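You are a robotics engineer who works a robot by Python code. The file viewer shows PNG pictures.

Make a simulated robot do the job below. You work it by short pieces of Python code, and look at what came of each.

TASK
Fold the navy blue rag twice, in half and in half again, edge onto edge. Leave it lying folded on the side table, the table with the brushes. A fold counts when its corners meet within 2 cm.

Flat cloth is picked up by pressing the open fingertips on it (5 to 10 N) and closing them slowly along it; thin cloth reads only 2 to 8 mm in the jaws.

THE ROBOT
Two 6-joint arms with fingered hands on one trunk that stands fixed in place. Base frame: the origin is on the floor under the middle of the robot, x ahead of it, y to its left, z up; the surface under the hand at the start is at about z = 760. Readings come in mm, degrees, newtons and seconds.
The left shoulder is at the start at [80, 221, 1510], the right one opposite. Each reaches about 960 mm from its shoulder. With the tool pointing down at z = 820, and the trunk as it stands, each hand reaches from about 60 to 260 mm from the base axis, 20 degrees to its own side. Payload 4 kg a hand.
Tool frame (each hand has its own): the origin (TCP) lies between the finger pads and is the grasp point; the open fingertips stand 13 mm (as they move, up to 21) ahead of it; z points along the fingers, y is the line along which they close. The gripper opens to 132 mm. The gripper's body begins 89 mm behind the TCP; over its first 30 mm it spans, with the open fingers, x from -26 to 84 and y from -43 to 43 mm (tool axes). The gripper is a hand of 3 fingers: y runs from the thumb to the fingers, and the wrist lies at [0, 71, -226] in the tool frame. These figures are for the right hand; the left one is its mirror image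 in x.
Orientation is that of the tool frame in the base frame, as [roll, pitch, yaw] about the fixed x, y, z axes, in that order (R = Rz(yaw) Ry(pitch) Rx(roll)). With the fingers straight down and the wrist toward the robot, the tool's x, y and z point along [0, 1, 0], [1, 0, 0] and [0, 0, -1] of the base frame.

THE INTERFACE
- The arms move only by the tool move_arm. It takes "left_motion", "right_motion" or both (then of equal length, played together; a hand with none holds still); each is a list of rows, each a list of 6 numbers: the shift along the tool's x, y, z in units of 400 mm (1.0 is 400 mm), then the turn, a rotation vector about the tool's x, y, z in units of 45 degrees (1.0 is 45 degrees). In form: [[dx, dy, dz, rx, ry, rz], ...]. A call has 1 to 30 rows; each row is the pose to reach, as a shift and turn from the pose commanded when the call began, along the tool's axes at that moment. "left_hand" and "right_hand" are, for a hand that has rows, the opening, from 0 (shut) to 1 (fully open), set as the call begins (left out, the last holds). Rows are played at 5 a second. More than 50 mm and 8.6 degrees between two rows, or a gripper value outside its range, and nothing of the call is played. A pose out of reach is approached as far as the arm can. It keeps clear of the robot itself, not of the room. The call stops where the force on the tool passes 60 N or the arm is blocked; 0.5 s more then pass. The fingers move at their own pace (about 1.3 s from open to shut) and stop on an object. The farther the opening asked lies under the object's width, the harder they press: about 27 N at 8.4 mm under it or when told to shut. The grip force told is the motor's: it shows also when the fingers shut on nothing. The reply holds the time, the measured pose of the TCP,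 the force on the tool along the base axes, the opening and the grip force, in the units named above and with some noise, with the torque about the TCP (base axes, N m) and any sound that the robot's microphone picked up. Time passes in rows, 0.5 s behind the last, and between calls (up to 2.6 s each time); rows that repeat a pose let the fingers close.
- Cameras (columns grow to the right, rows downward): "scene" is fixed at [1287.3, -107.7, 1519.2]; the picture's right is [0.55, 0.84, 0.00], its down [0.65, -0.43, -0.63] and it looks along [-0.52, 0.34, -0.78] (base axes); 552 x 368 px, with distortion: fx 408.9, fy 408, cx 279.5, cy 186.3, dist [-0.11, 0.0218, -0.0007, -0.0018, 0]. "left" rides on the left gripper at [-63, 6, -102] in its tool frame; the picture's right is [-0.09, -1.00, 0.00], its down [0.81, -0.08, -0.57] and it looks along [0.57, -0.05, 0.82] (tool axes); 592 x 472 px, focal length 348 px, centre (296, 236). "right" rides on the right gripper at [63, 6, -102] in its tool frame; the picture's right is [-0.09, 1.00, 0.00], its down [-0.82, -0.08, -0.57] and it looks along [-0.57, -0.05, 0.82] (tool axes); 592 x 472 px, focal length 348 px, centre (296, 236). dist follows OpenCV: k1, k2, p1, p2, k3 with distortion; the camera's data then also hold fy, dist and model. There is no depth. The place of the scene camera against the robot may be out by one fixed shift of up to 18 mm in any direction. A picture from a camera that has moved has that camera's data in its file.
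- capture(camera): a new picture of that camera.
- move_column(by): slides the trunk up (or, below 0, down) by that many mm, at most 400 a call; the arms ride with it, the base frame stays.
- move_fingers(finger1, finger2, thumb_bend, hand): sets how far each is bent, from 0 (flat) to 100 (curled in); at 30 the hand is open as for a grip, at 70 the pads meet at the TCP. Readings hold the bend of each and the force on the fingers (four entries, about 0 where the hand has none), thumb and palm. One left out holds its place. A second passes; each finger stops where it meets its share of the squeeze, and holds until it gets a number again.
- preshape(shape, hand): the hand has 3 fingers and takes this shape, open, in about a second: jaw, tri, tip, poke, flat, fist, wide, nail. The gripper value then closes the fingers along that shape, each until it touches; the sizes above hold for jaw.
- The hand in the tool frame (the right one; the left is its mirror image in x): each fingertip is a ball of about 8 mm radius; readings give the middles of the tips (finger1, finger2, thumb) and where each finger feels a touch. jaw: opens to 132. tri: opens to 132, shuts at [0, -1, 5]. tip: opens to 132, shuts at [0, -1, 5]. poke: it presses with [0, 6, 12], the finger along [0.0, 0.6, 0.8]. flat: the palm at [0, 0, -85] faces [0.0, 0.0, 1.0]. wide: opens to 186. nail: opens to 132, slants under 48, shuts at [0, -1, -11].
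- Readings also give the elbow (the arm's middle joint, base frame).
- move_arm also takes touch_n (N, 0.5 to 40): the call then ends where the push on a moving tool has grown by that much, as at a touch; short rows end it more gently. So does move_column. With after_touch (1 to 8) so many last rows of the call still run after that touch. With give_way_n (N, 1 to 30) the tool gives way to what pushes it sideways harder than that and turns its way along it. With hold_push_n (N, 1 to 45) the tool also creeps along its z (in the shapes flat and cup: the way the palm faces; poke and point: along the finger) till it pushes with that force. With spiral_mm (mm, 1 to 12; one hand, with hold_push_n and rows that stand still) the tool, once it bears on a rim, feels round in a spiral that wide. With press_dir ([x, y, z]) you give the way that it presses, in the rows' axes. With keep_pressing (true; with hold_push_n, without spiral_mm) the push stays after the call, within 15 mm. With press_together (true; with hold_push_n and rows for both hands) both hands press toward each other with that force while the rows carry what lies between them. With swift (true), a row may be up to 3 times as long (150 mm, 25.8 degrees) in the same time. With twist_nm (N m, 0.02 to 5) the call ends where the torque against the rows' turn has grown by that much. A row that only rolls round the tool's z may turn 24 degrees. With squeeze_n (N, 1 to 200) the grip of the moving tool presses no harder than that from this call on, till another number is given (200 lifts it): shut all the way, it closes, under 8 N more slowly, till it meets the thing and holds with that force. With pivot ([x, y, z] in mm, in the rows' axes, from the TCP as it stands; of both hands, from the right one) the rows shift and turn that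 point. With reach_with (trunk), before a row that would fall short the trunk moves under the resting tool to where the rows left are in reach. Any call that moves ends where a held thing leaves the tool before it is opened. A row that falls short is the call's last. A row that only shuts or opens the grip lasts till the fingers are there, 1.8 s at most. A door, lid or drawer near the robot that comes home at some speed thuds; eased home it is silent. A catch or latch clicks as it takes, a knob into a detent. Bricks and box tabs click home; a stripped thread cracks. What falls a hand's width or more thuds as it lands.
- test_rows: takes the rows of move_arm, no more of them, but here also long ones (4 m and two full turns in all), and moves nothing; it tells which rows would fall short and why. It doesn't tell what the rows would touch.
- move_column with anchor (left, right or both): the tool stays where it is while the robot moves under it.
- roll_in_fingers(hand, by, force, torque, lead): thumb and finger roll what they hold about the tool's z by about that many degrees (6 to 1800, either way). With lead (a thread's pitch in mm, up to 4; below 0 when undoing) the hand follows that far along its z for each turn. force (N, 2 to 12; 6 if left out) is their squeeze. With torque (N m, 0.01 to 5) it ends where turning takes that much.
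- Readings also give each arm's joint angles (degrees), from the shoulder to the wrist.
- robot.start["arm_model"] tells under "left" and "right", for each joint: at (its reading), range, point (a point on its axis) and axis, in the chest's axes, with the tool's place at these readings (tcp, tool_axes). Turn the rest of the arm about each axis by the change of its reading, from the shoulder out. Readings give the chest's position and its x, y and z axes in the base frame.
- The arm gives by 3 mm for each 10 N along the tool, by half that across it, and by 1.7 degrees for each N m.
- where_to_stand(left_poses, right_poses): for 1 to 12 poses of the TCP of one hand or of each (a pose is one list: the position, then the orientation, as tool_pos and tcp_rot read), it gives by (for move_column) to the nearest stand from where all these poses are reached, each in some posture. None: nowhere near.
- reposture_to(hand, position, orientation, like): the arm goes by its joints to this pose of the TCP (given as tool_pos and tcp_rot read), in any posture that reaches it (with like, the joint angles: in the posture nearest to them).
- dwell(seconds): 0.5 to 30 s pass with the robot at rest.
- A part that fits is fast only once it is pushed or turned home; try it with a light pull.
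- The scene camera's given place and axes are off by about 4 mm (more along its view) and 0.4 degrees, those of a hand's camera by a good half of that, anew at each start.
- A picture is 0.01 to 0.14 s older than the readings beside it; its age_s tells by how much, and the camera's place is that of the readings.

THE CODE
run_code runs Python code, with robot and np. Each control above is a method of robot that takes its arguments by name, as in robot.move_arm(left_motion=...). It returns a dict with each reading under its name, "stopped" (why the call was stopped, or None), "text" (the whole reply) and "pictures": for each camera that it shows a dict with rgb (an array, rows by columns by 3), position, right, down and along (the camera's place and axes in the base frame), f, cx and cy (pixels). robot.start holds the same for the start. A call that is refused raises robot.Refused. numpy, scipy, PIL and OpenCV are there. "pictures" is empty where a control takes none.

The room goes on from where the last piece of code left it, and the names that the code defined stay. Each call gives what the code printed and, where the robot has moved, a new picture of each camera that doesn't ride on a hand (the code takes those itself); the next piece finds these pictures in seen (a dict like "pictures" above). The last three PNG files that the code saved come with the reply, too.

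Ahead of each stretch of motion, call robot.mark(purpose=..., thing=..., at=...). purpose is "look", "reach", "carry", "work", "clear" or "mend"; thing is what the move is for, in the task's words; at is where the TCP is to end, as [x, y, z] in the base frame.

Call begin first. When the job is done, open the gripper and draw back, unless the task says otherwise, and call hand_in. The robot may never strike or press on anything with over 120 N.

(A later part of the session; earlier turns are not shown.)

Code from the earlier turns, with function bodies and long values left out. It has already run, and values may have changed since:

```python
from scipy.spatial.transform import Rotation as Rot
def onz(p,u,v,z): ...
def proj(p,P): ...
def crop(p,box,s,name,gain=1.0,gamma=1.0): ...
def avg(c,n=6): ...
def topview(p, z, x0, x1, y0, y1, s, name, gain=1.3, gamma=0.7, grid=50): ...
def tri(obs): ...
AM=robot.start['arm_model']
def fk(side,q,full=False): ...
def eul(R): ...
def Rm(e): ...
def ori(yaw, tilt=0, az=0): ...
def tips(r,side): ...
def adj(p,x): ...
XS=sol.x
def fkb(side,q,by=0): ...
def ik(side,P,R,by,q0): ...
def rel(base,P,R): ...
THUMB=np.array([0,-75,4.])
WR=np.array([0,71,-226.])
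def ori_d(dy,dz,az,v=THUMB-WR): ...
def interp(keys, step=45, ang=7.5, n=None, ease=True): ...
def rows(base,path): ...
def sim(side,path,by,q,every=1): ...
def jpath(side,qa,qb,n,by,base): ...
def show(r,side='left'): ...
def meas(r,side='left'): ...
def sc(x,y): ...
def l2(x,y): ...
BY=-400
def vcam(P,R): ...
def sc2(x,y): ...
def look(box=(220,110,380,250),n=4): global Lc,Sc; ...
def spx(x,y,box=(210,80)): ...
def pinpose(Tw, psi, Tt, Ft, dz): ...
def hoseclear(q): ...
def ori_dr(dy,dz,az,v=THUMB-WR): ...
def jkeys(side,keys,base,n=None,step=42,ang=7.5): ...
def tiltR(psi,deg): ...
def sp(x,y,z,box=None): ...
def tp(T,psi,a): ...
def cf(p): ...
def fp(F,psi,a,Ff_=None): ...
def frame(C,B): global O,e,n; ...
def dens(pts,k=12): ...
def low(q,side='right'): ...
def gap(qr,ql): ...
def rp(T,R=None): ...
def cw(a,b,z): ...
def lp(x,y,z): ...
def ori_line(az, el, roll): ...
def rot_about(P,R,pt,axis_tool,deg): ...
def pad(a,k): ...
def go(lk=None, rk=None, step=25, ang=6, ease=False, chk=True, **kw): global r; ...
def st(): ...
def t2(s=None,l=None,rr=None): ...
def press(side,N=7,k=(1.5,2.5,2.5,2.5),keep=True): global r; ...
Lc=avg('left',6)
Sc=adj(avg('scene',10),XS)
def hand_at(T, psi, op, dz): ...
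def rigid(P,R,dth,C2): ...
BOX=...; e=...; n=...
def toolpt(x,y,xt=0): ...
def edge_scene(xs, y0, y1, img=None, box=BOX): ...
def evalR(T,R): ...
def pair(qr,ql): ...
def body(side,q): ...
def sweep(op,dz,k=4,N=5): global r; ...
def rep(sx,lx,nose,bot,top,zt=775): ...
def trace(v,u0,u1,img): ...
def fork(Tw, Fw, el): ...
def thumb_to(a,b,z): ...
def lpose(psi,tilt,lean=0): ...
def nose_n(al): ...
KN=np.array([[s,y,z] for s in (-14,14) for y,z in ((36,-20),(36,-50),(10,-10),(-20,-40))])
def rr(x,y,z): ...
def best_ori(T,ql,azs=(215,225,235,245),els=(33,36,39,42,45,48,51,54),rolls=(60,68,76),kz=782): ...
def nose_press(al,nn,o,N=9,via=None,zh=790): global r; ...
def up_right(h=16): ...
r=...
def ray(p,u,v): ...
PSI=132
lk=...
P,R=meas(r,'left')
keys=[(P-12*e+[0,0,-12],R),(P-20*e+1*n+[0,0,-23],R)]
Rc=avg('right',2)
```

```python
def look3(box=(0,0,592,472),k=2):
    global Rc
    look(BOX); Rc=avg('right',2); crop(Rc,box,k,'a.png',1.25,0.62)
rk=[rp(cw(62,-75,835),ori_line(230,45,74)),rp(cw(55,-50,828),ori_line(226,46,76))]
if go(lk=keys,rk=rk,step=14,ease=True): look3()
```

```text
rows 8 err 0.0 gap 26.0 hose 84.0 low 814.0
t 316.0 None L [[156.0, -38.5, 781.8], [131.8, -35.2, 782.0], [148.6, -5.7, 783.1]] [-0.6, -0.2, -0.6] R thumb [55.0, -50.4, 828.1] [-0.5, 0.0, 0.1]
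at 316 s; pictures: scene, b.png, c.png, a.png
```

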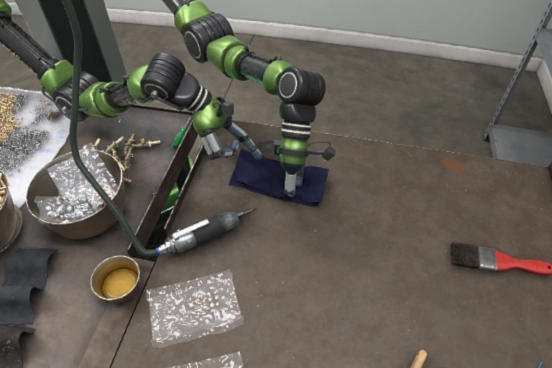

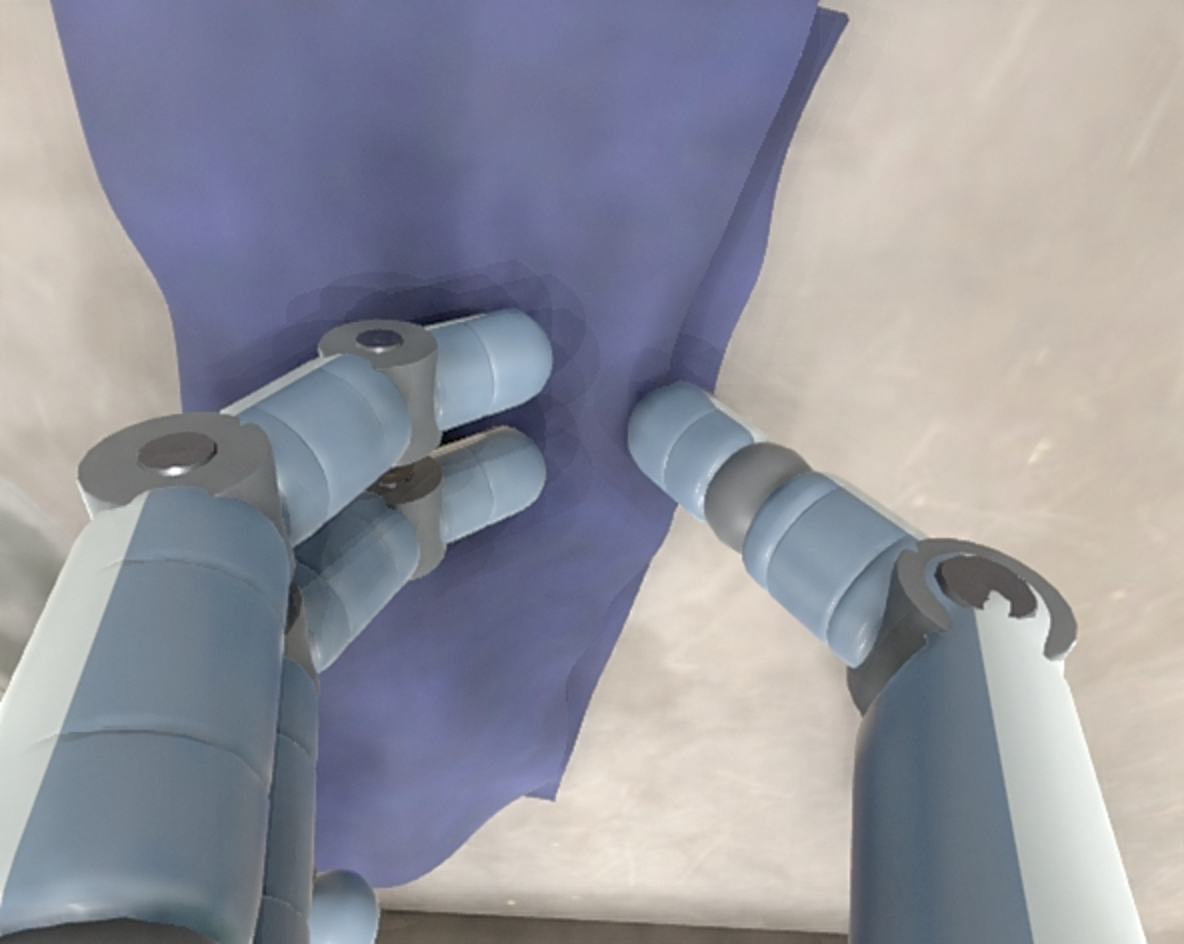

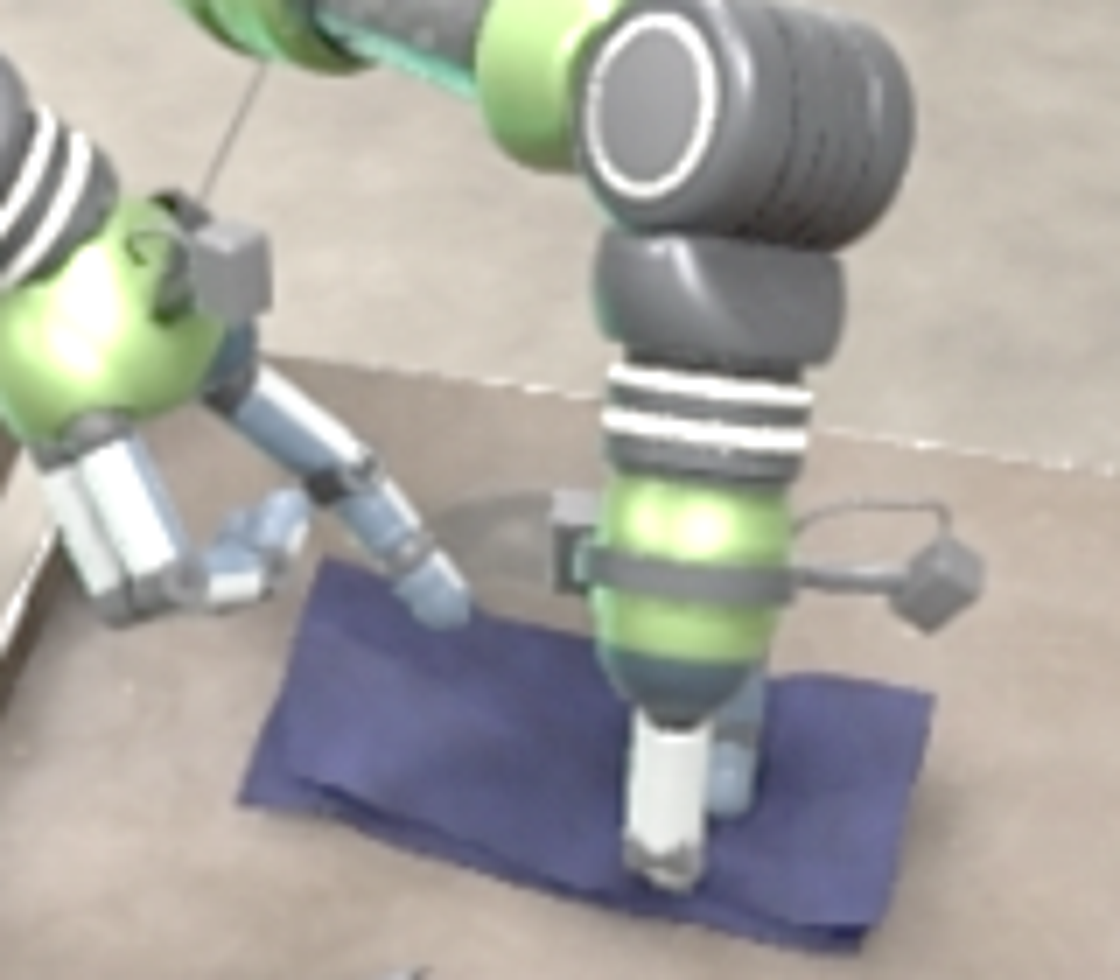

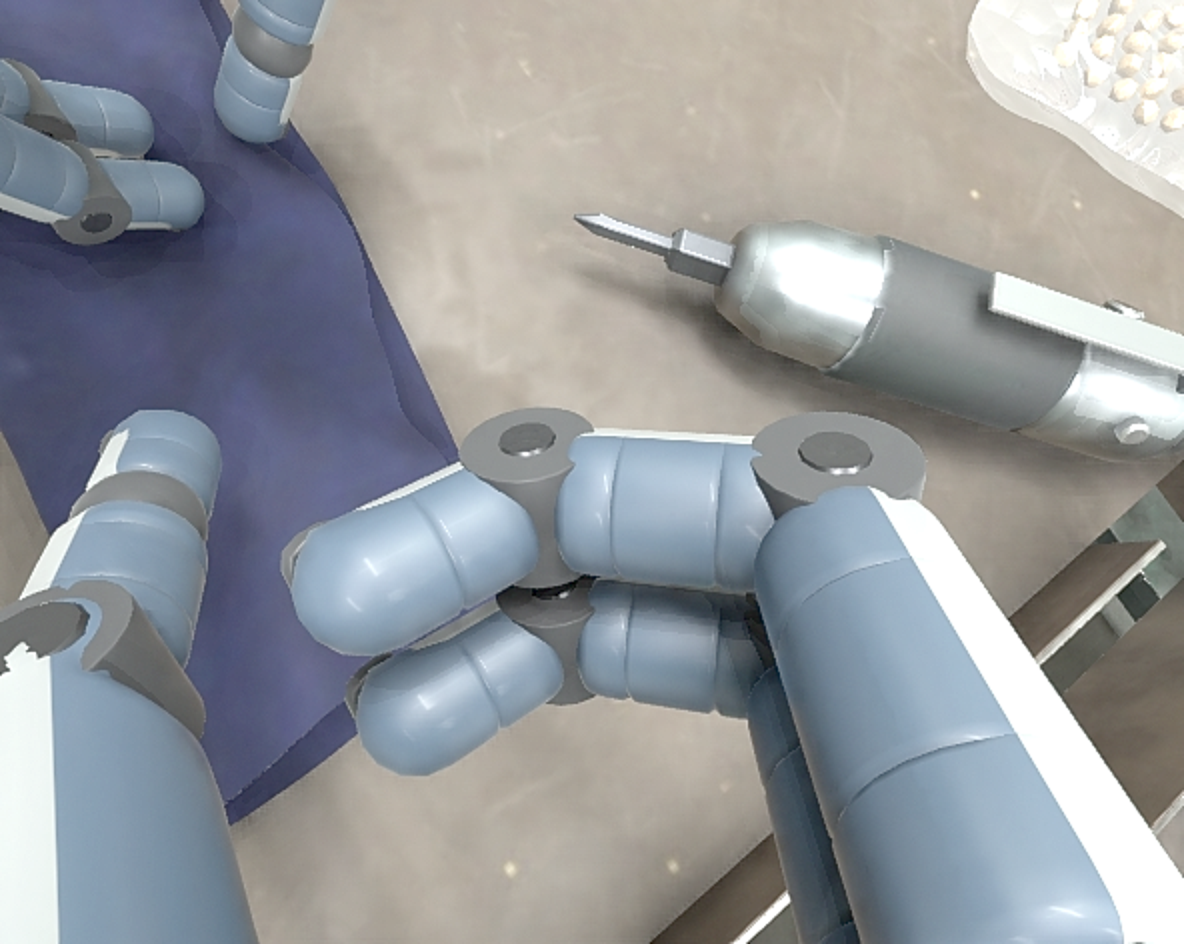

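```python
Cn=sp(238,803,764); Bn=sp(860,952,764); frame(Cn,Bn); st()
print('B',t2((860,952),(848,15)),'C',t2((238,803),(555,800)))
for z in (770,777,784): print(z,'A',cf(sp(868,925,z)),'D',cf(sp(290,772,z)),'NL',cf(sp(936,696,z)),'NR',cf(sp(325,560,z)))
print('top',[lp(*p,774).tolist() for p in [(818,5),(750,170),(690,310),(640,570),(570,680)]])
print('bot',[lp(*p,764).tolist() for p in [(848,15),(785,160),(760,275),(715,385),(640,580),(585,715)]])
print('nose',[lp(*p,772).tolist() for p in [(52,0),(100,180),(165,290),(182,410)]])
print('top R',[rr(*p,774).tolist() for p in [(205,0),(330,185),(370,270),(405,410)]],'NR',rr(230,825,766))
```

```text
axis 40.1 C [720.9 141.  764. ] B [886.9 280.8 764. ] [217.   0. 764.]
t 316.0 None L [[159.0, -37.0, 781.8], [134.8, -34.6, 782.0], [150.7, -4.5, 783.1]] [-0.6, -0.2, -0.6] R thumb [58.5, -52.1, 828.1] [-0.5, 0.0, 0.1]
B ([216.9, 4.0, 769.3], 0.5) C ([-0.7, -1.0, 764.7], 1.4)
770 A [217.6  -7.  770. ] D [ 14.2 -13.5 770. ] NL [ 217.4 -111.5  770. ] NR [  -8.9 -111.4  770. ]
777 A [218.2  -1.7 777. ] D [ 16.8  -8.2 777. ] NL [ 218.1 -105.1  777. ] NR [  -6.1 -105.2  777. ]
784 A [218.8   3.6 784. ] D [ 19.5  -2.8 784. ] NL [218.7 -98.9 784. ] NR [ -3.3 -98.9 784. ]
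top [[216.5, -1.9, 774.0], [194.4, -4.2, 774.0], [170.5, -7.0, 774.0], [109.3, -1.1, 774.0], [68.8, -9.6, 774.0]]
bot [[216.6, 5.7, 764.0], [195.5, 3.5, 764.0], [175.9, 6.0, 764.0], [152.6, 4.6, 764.0], [97.1, 2.5, 764.0], [41.8, -0.5, 764.0]]
nose [[195.9, -106.5, 772.0], [172.1, -104.6, 772.0], [155.2, -97.1, 772.0], [130.7, -97.4, 772.0]]
top R [[195.5, -3.3, 774.0], [130.1, 2.0, 774.0], [102.6, 0.2, 774.0], [62.5, -10.1, 774.0]] NR [-10.1 -96.2 766. ]
at 316 s; pictures: none, as the robot has not moved
```

```python
PSI=140
P,R=meas(r,'left')
keys=[(P+[0,0,10]-1*e,R),hand_at(cw(158,-18,806),PSI,14,0),hand_at(cw(168,-34,803),PSI,14,0)]
robot.mark(purpose="reach",thing="navy blue rag",at=[float(v) for v in keys[-1][0]])
if go(lk=keys,step=12,ease=True): look3()
```

```text
rows 7 err 0.0 gap 56.0 hose 84.0 low 810.0
NOT RUN [[  0.  56.  84. 810.]
 [  0.  56.  84. 810.]
 [  0.  58.  84. 810.]
 [  0.  64.  84. 810.]
 [  0.  69.  84. 810.]
 [  0.  74.  84. 810.]
 [  0.  76.  84. 810.]]
at 316 s; pictures: none, as the robot has not moved
```

```python
rk=[rp(cw(62,-42,838),ori_line(226,47,76))]
if go(lk=keys,rk=rk,step=12,ease=True,chk=False): print(low(np.array(r['right_joint angles']))); look3()
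```

```text
t 318.0 None L [[175.3, -65.1, 803.7], [151.2, -61.0, 803.9], [169.0, -32.0, 804.0]] [0.1, 0.2, 0.1] R thumb [59.2, -42.6, 839.8] [0.4, 0.1, -0.2]
823
at 318 s; pictures: scene, b.png, c.png, a.png
```

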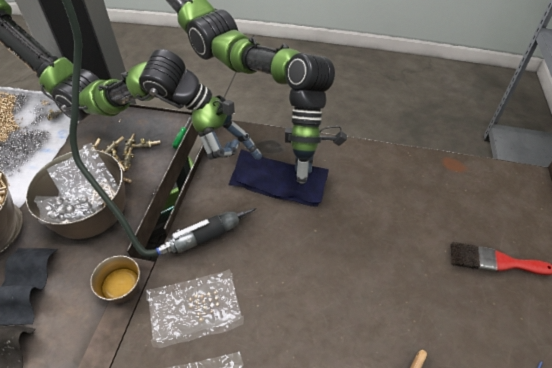

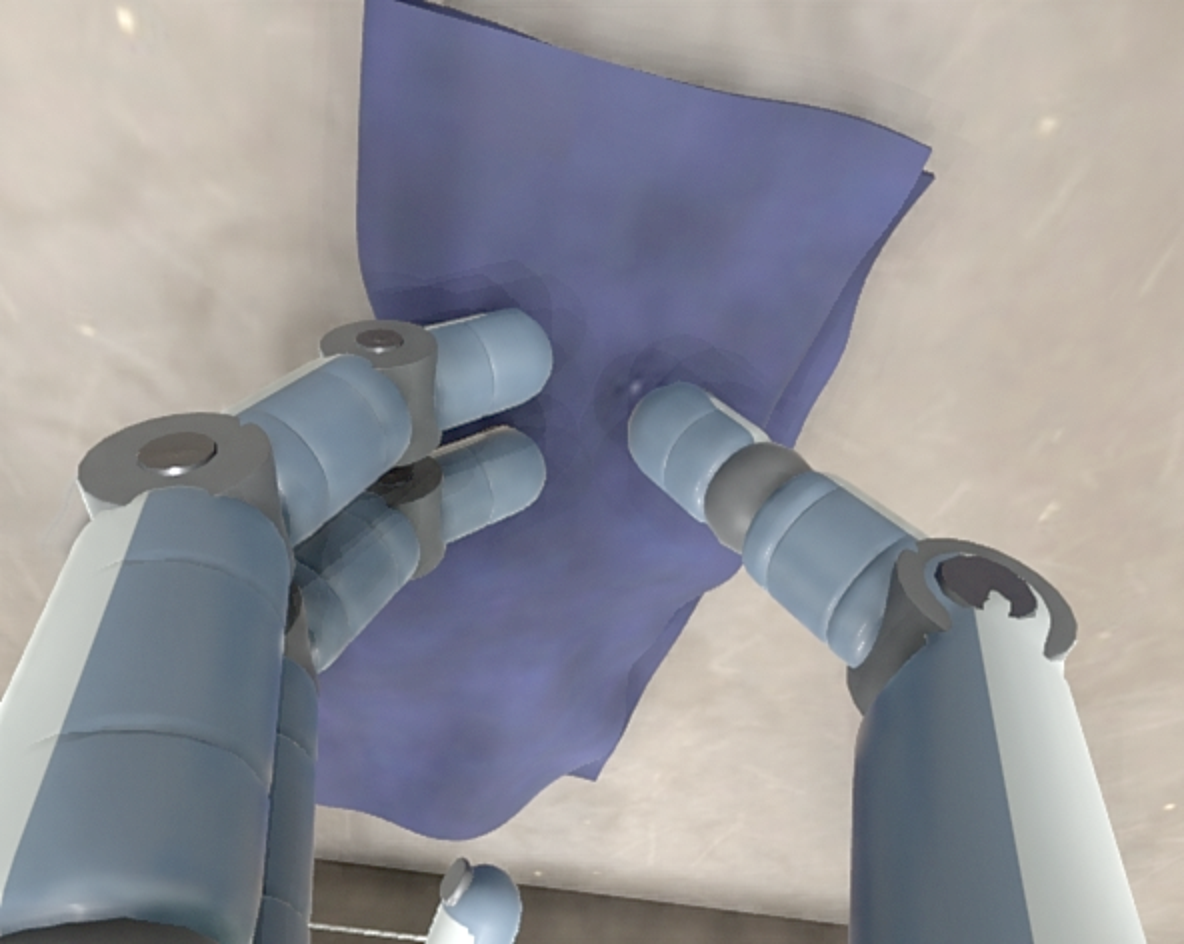

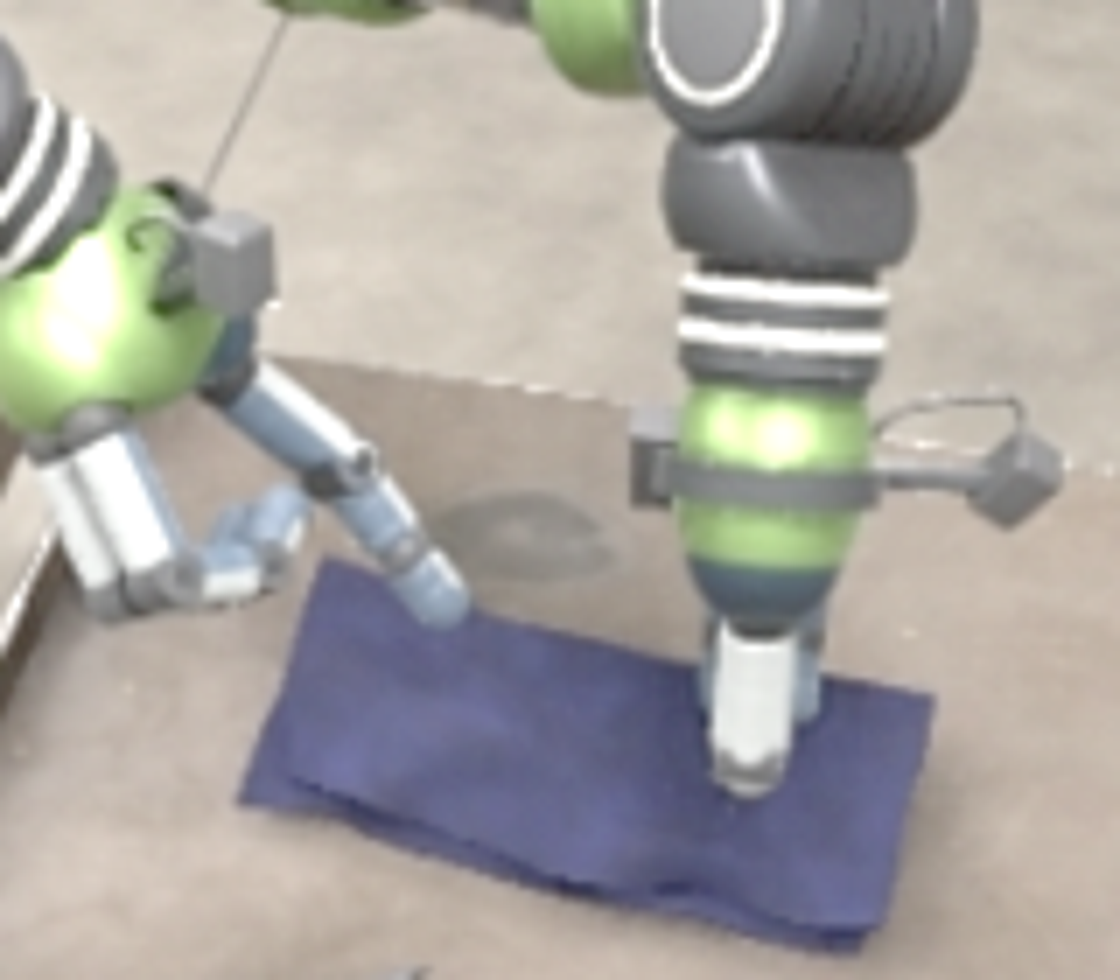

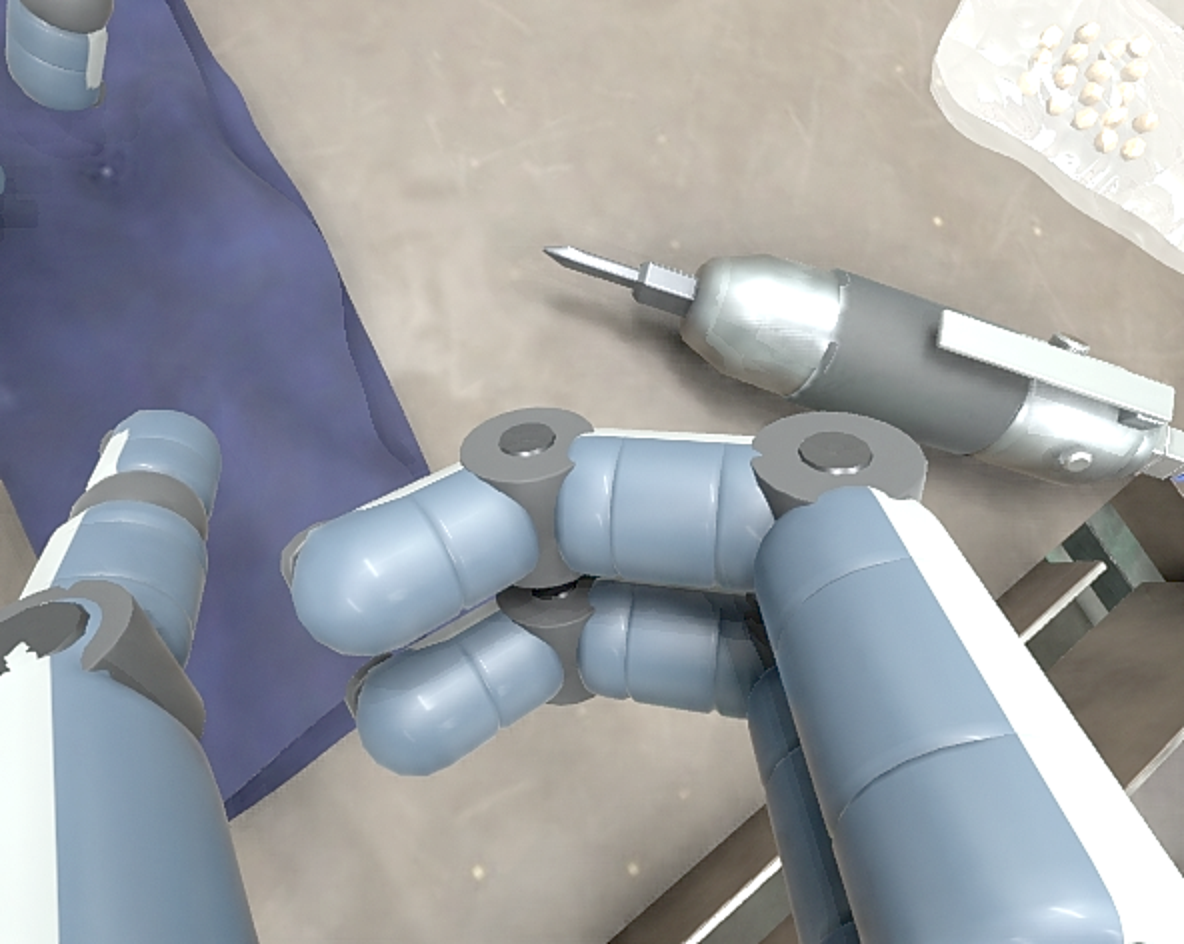

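```python
S2=adj(avg('scene',12),XS); crop(S2,(222,160,262,195),24,'a.png',2.4,0.62)
crop(Lc,(190,300,340,440),7,'b.png',1.4,0.7)
print('A',t2((868,925),(932,149)),'B',t2((860,952),(935,177)))
print('speck',t2(None,(635,386),(105,173)))
```

```text
A ([218.7, -2.3, 776.1], 0.6) B ([216.1, 3.8, 769.1], 1.4)
speck ([160.7, -39.8, 777.8], 0.9)
at 318 s; pictures: a.png, b.png
```

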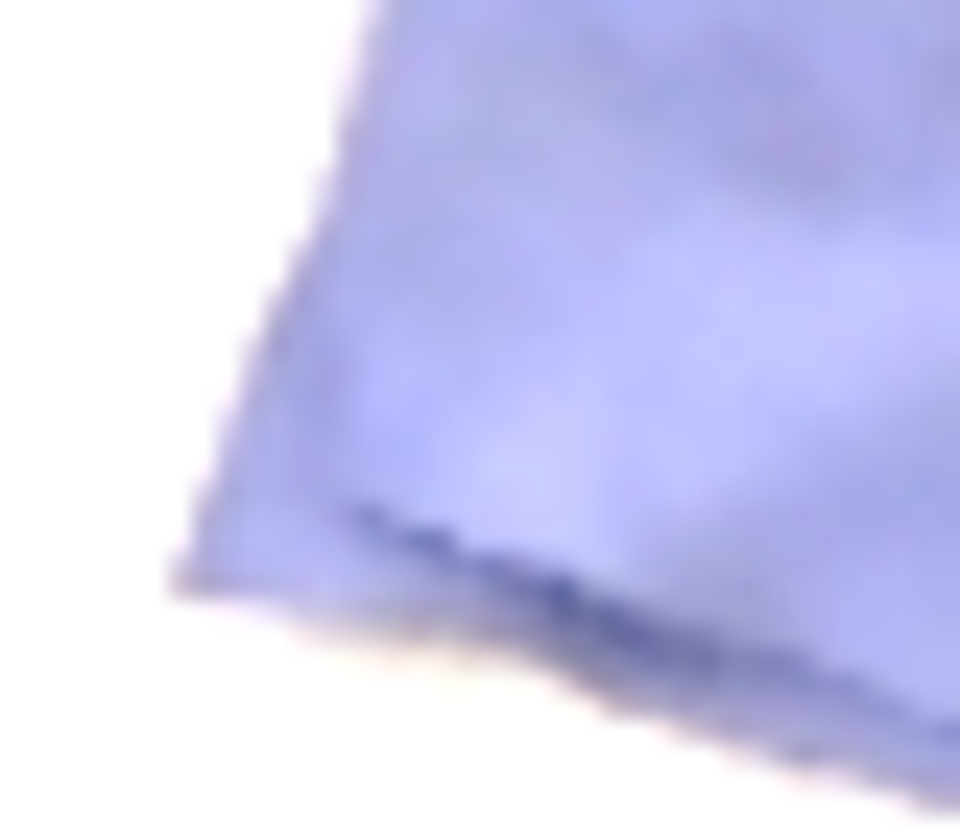

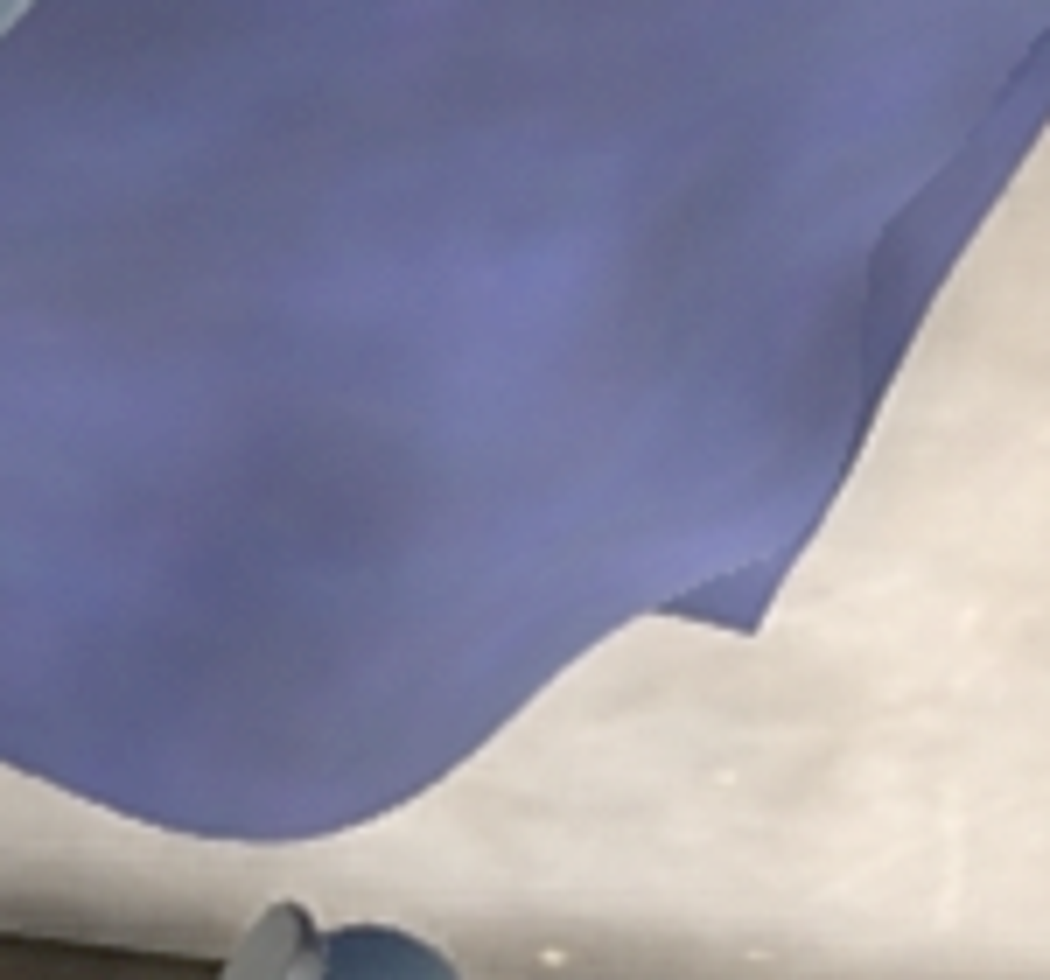

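```python
def tc(obs): X,res=tri(obs); return cf(X).tolist(),res[0]
print('D',tc([(S2,222+335/24-0.5,160+497/24-0.5),(Lc,190+775/7-0.5,300+555/7-0.5)]))
print('C',tc([(S2,222+168/24-0.5,160+592/24-0.5),(Lc,190+753/7-0.5,300+636/7-0.5)]))
for z in (772,778,784,790): print(z,cf(onz(Lc,190+270/7,300+842/7,z)))
print([rr(*p,z).tolist() for z in (775,785) for p in [(345,705),(280,760)]])
```

```text
D ([16.4, -7.8, 772.1], 2.4)
C ([-1.6, -1.9, 765.0], 2.4)
772 [-50.  -45.3 772. ]
778 [-38. -46. 778.]
784 [-26.1 -46.7 784. ]
790 [-14.2 -47.4 790. ]
[[2.3, -51.4, 775.0], [-1.5, -71.2, 775.0], [3.0, -49.4, 785.0], [-0.6, -68.2, 785.0]]
at 318 s; pictures: none, as the robot has not moved
```

```python
PSI=130; LH=15
qr0=np.array(r['right_joint angles'])
lk=[hand_at(cw(166,-26,790),133,14,0),hand_at(cw(165,-24,778),PSI,14,-0.5)]
ql2,er=ik('left',*lk[-1],BY,np.array(r['left_joint angles'])); print(er,ql2.round())
for T_ in ((110,-20),(60,-20),(8,-14)): print(T_,best_ori(cw(*T_,774),ql2,azs=(205,215,225),els=(42,45,48,51,54,57),rolls=(68,76,84),kz=790))
```

```text
6.517988550755308e-13 [  9.  69.   0.  27.  34. -76. 119.]
(110, -20) [(34, 225, 54, 68, 898, 799), (34, 225, 51, 76, 878, 800), (34, 225, 51, 68, 878, 795)]
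(60, -20) [(80, 225, 51, 76, 821, 800), (80, 225, 51, 68, 821, 795), (80, 215, 54, 68, 829, 799)]
(8, -14) []
at 318 s; pictures: none, as the robot has not moved
```

```python
look3()
st()
```

```text
t 318.0 None L [[175.3, -65.1, 803.7], [151.2, -61.0, 803.9], [169.0, -32.0, 804.0]] [0.1, 0.2, 0.1] R thumb [59.2, -42.6, 839.8] [0.4, 0.1, -0.2]
at 318 s; pictures: b.png, c.png, a.png
```

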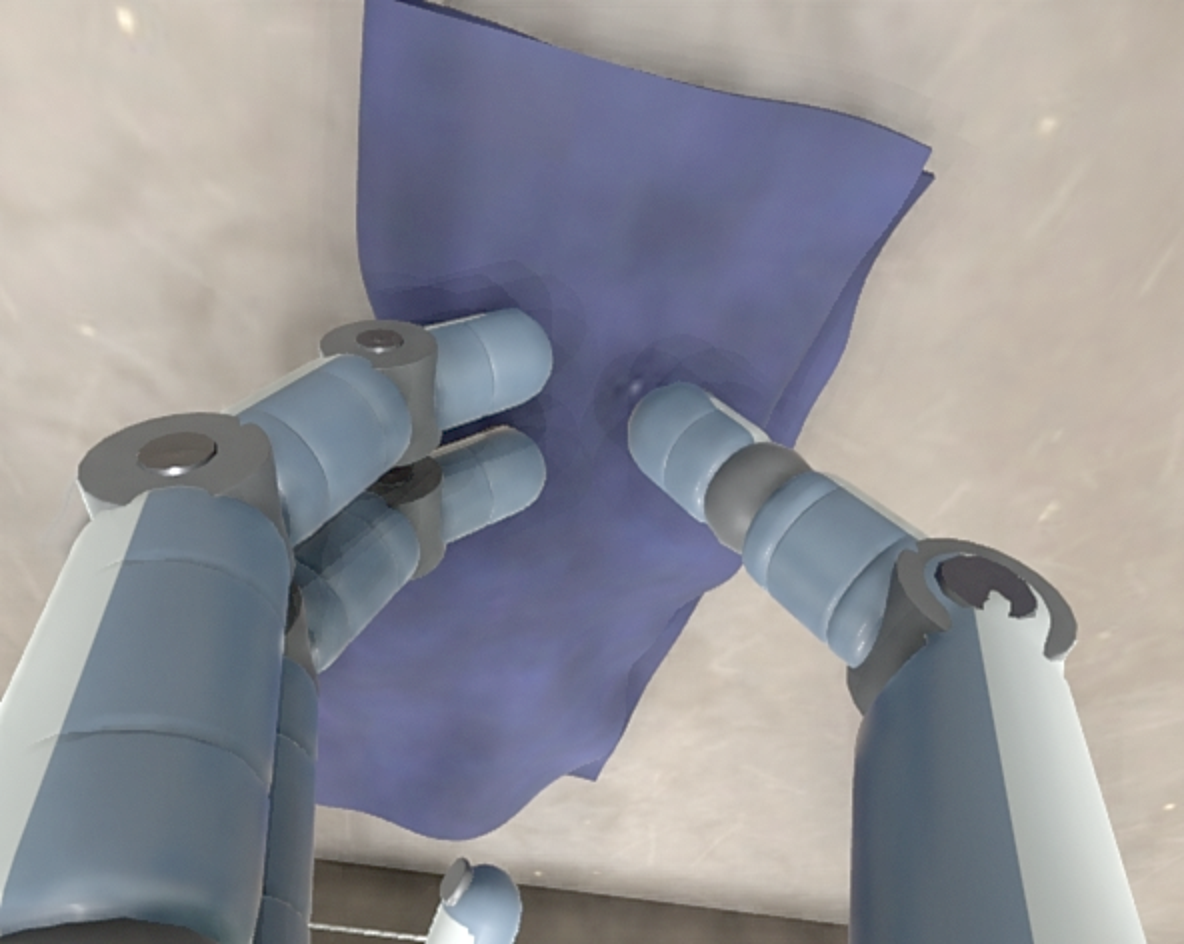

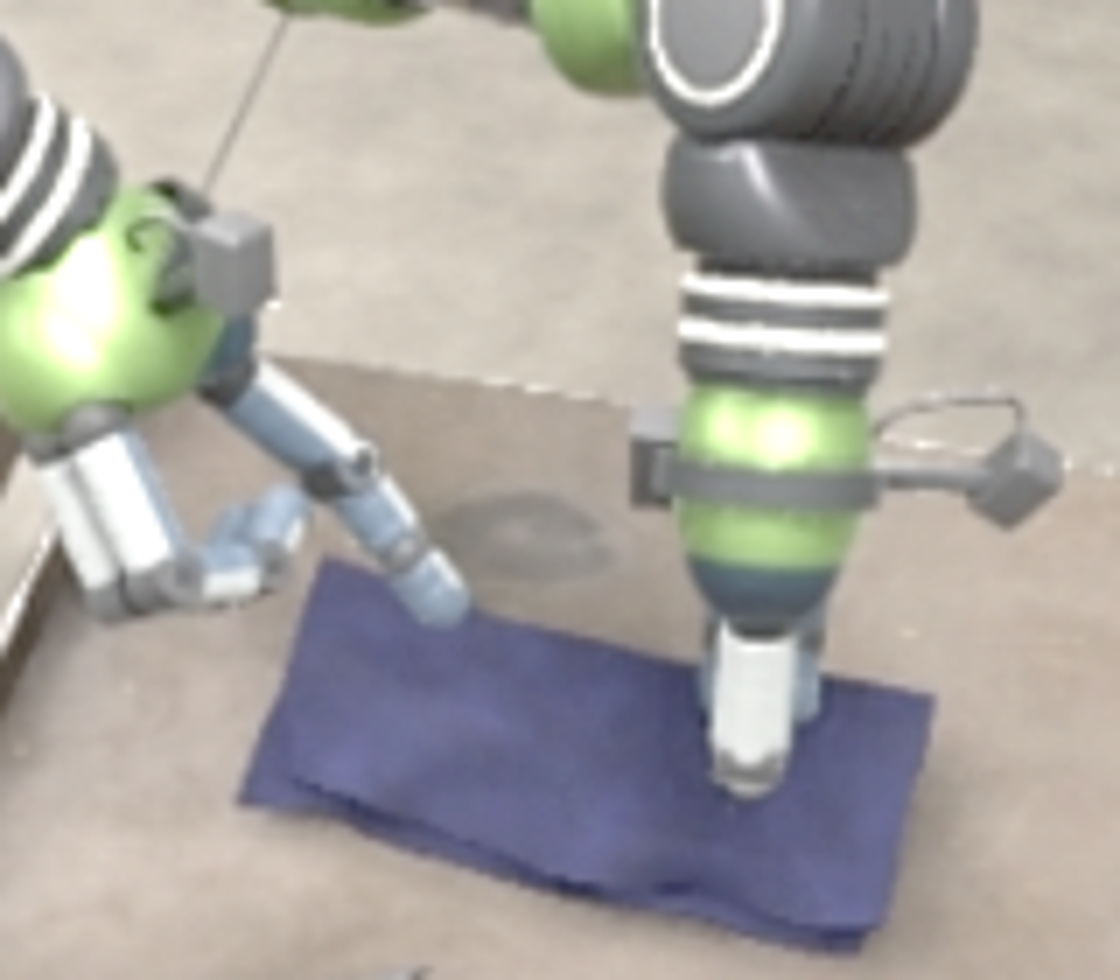

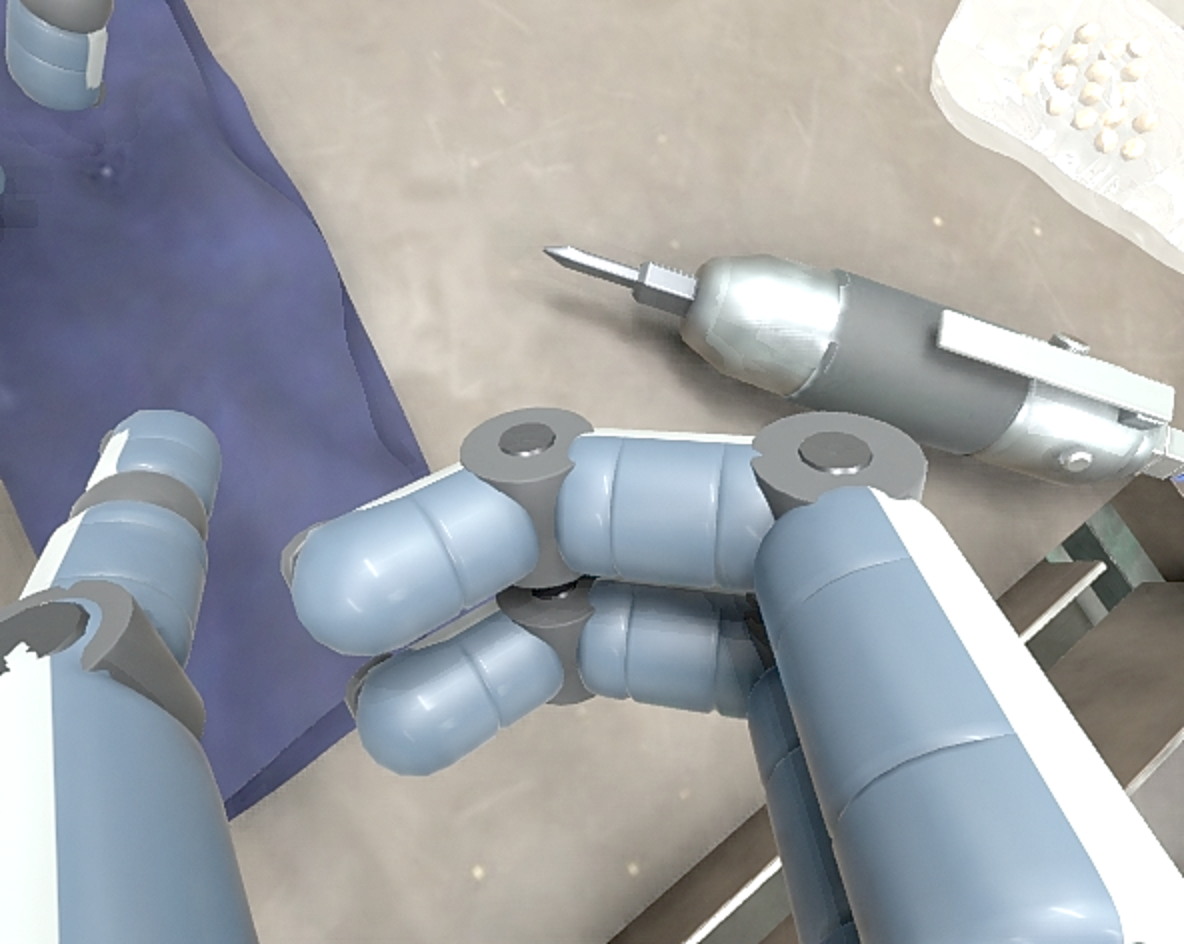

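```python
print(THUMB,KN,WR,BY,PSI,LH)
crop(Sc,(0,0,552,368),2,'a.png',1.2,0.7)
show(r,'left'); show(r,'right')
```

```text
[  0. -75.   4.] [[-14  36 -20]
 [-14  36 -50]
 [-14  10 -10]
 [-14 -20 -40]
 [ 14  36 -20]
 [ 14  36 -50]
 [ 14  10 -10]
 [ 14 -20 -40]] [   0.   71. -226.] -400 130 15
t 318.0 stopped None
  tool_pos [817.1, 285.1, 808.3]
  tcp_rot [178.1, 0.2, -130.1]
  contact_force [0.1, 0.2, 0.1]
  grip_width 14.3
  finger_force 0.1
  finger forces [0.0, 0.0, 0.1, 0.0, 0.1, 0.0]
  fingertips [[-11.6, 14.9, 5.1], [12.8, 15.0, 4.9], [0.2, -16.6, 3.8]]
  joint angles [8.5, 63.6, 0.0, 43.1, 27.8, -80.2, 133.1]
  elbow [427.9, 271.3, 980.9]
  tips [[813.1, 303.7, 803.7], [797.3, 285.1, 803.9], [829.6, 274.4, 804.0]] chest [4.2, 1.2, 1110.3]
["left joints allow a turn about the tool's z of: [20.0, -30.0]", "right joints allow a turn about the tool's z of: [70.0, -270.0]"]
t 318.0 stopped None
  tool_pos [754.3, 141.4, 861.2]
  tcp_rot [160.3, -41.3, 27.5]
  contact_force [0.4, 0.1, -0.2]
  grip_width 57.6
  finger_force 0.1
  finger forces [0.0, 0.0, 0.0, 0.0, 0.0, 0.1]
  fingertips [[11.7, -21.4, -43.9], [-11.8, -21.8, -43.7], [-0.1, -75.1, 3.3]]
  joint angles [-29.4, 47.1, 0.0, 76.7, 19.2, -82.2, 88.8]
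  elbow [343.3, -71.7, 881.4]
  tips [[726.0, 166.1, 894.6], [710.4, 158.3, 878.8], [738.7, 211.8, 839.8]] chest [4.2, 1.2, 1110.3]
["left joints allow a turn about the tool's z of: [20.0, -30.0]", "right joints allow a turn about the tool's z of: [70.0, -270.0]"]
at 318 s; pictures: a.png
```

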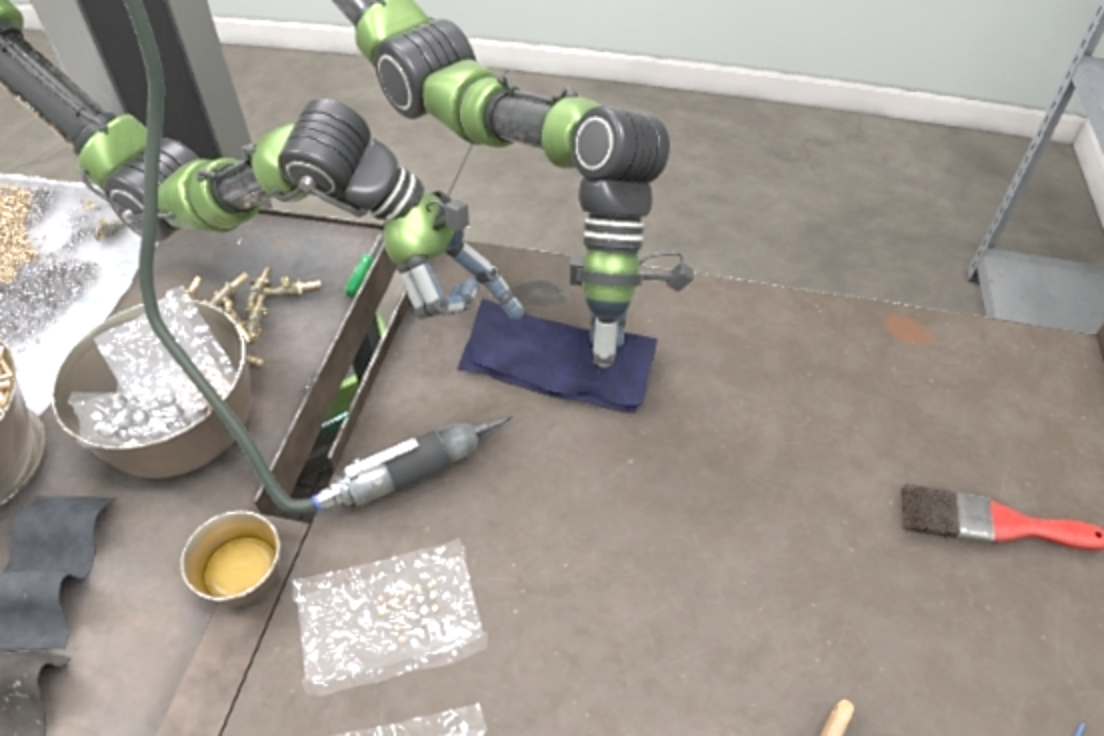

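```python
ql0=np.array(r['left_joint angles']); qr0=np.array(r['right_joint angles'])
Lpin=hand_at(cw(165,-24,773),130,14,-0.5); qlp,e1=ik('left',*Lpin,BY,ql0); print(qlp.round(),e1)
def rigid2(P,R,dth,c0,c1):
    Rz=Rot.from_euler('z',dth,degrees=True).as_matrix(); a=np.array([c0[0],c0[1],0]); b=np.array([c1[0],c1[1],0]); return (b+Rz@(np.array(P)-a),Rz@R)
c0=cw(108,-50,0); print(c0)
els=(45,48,51,54,57,60,63,66,70,74)
for T in [(120,-20),(100,-22),(60,-22),(30,-22),(12,-20)]:
    print(T,best_ori(cw(*T,773),qlp,els=els,rolls=(60,68,76,84)))
for c1 in [(733,258),(733,245),(728,240)]:
    L2=rigid2(*Lpin,44,c0,c1); q2,e2=ik('left',*L2,BY,qlp)
    T2=rigid2(cw(15,-20,773),np.eye(3),44,c0,c1)[0]
    print(c1,'left',L2[0].round(),q2.round(),round(e2,1),'T',T2.round(),best_ori(T2,q2,els=els,rolls=(60,68,76,84)))
print(np.array(AM['left']['range']))
```

```text
[  9.  69.   0.  26.  34. -75. 118.] 1.2807299674475612e-12
[771.29962221 248.81409036   0.        ]
(120, -20) [(25, 245, 48, 84, 946, 802), (25, 245, 48, 76, 946, 796), (25, 245, 48, 68, 946, 791)]
(100, -22) [(42, 245, 51, 68, 912, 794), (42, 245, 51, 60, 912, 790), (42, 245, 48, 84, 893, 802)]
(60, -22) [(79, 245, 51, 60, 851, 790), (79, 245, 48, 76, 839, 796), (79, 245, 48, 68, 839, 791)]
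(30, -22) [(106, 245, 51, 60, 821, 790), (106, 235, 54, 60, 816, 793), (105, 225, 57, 60, 819, 797)]
(12, -20) [(116, 245, 54, 60, 816, 793), (116, 225, 60, 60, 817, 801), (113, 245, 54, 68, 816, 798)]
(733, 258) left [749. 314. 777.] [  9.  45.   0.  73.  10. -81. 166.] 0.0 T [753. 162. 773.] [(123, 235, 57, 68, 843, 801), (123, 235, 54, 76, 831, 802), (123, 235, 54, 68, 831, 798)]
(733, 245) left [749. 301. 777.] [  8.  45.   0.  74.   9. -81. 167.] 0.0 T [753. 149. 773.] [(123, 235, 57, 68, 838, 801), (123, 235, 54, 76, 826, 802), (123, 235, 54, 68, 826, 798)]
(728, 240) left [744. 296. 777.] [  8.  44.   0.  76.   9. -82. 168.] 0.0 T [748. 144. 773.] [(123, 235, 57, 68, 831, 801), (123, 235, 54, 76, 820, 802), (123, 235, 54, 68, 820, 798)]
[[-107.  107.]
 [ -66.  124.]
 [   0.    0.]
 [   2.  147.]
 [-164.  164.]
 [-115.  115.]
 [-172.  172.]]
at 318 s; pictures: none, as the robot has not moved
```

```python
lk=[hand_at(cw(166,-26,790),133,14,0),hand_at(cw(165,-24,778),130,14,-0.5)]
o1=(236,49,72)
rk=[rp(cw(95,-28,812),ori_line(232,48,74)),rp(cw(110,-20,790),ori_line(*o1))]
robot.mark(purpose="reach",thing="navy blue rag",at=[float(v) for v in lk[-1][0]])
if go(lk,rk,step=20,ease=True):
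    robot.mark(purpose="work",thing="navy blue rag",at=[float(v) for v in Lpin[0]])
    press('left',7)
look3()
```

```text
rows 7 err 0.0 gap 35.0 hose 54.0 low 829.0
t 320.5 None L [[175.3, -54.3, 776.5], [150.9, -54.4, 776.7], [163.5, -22.8, 777.2]] [-0.2, -0.3, 0.7] R thumb [110.7, -19.2, 791.8] [0.1, 0.2, 0.0]
t 321.6 None L [[175.7, -53.9, 773.5], [151.3, -54.1, 773.6], [163.8, -22.4, 774.2]] [-1.0, 0.2, 7.2] R thumb [110.1, -19.4, 792.1] [0.1, -0.1, 0.7]
at 322 s; pictures: scene, b.png, c.png, a.png
```

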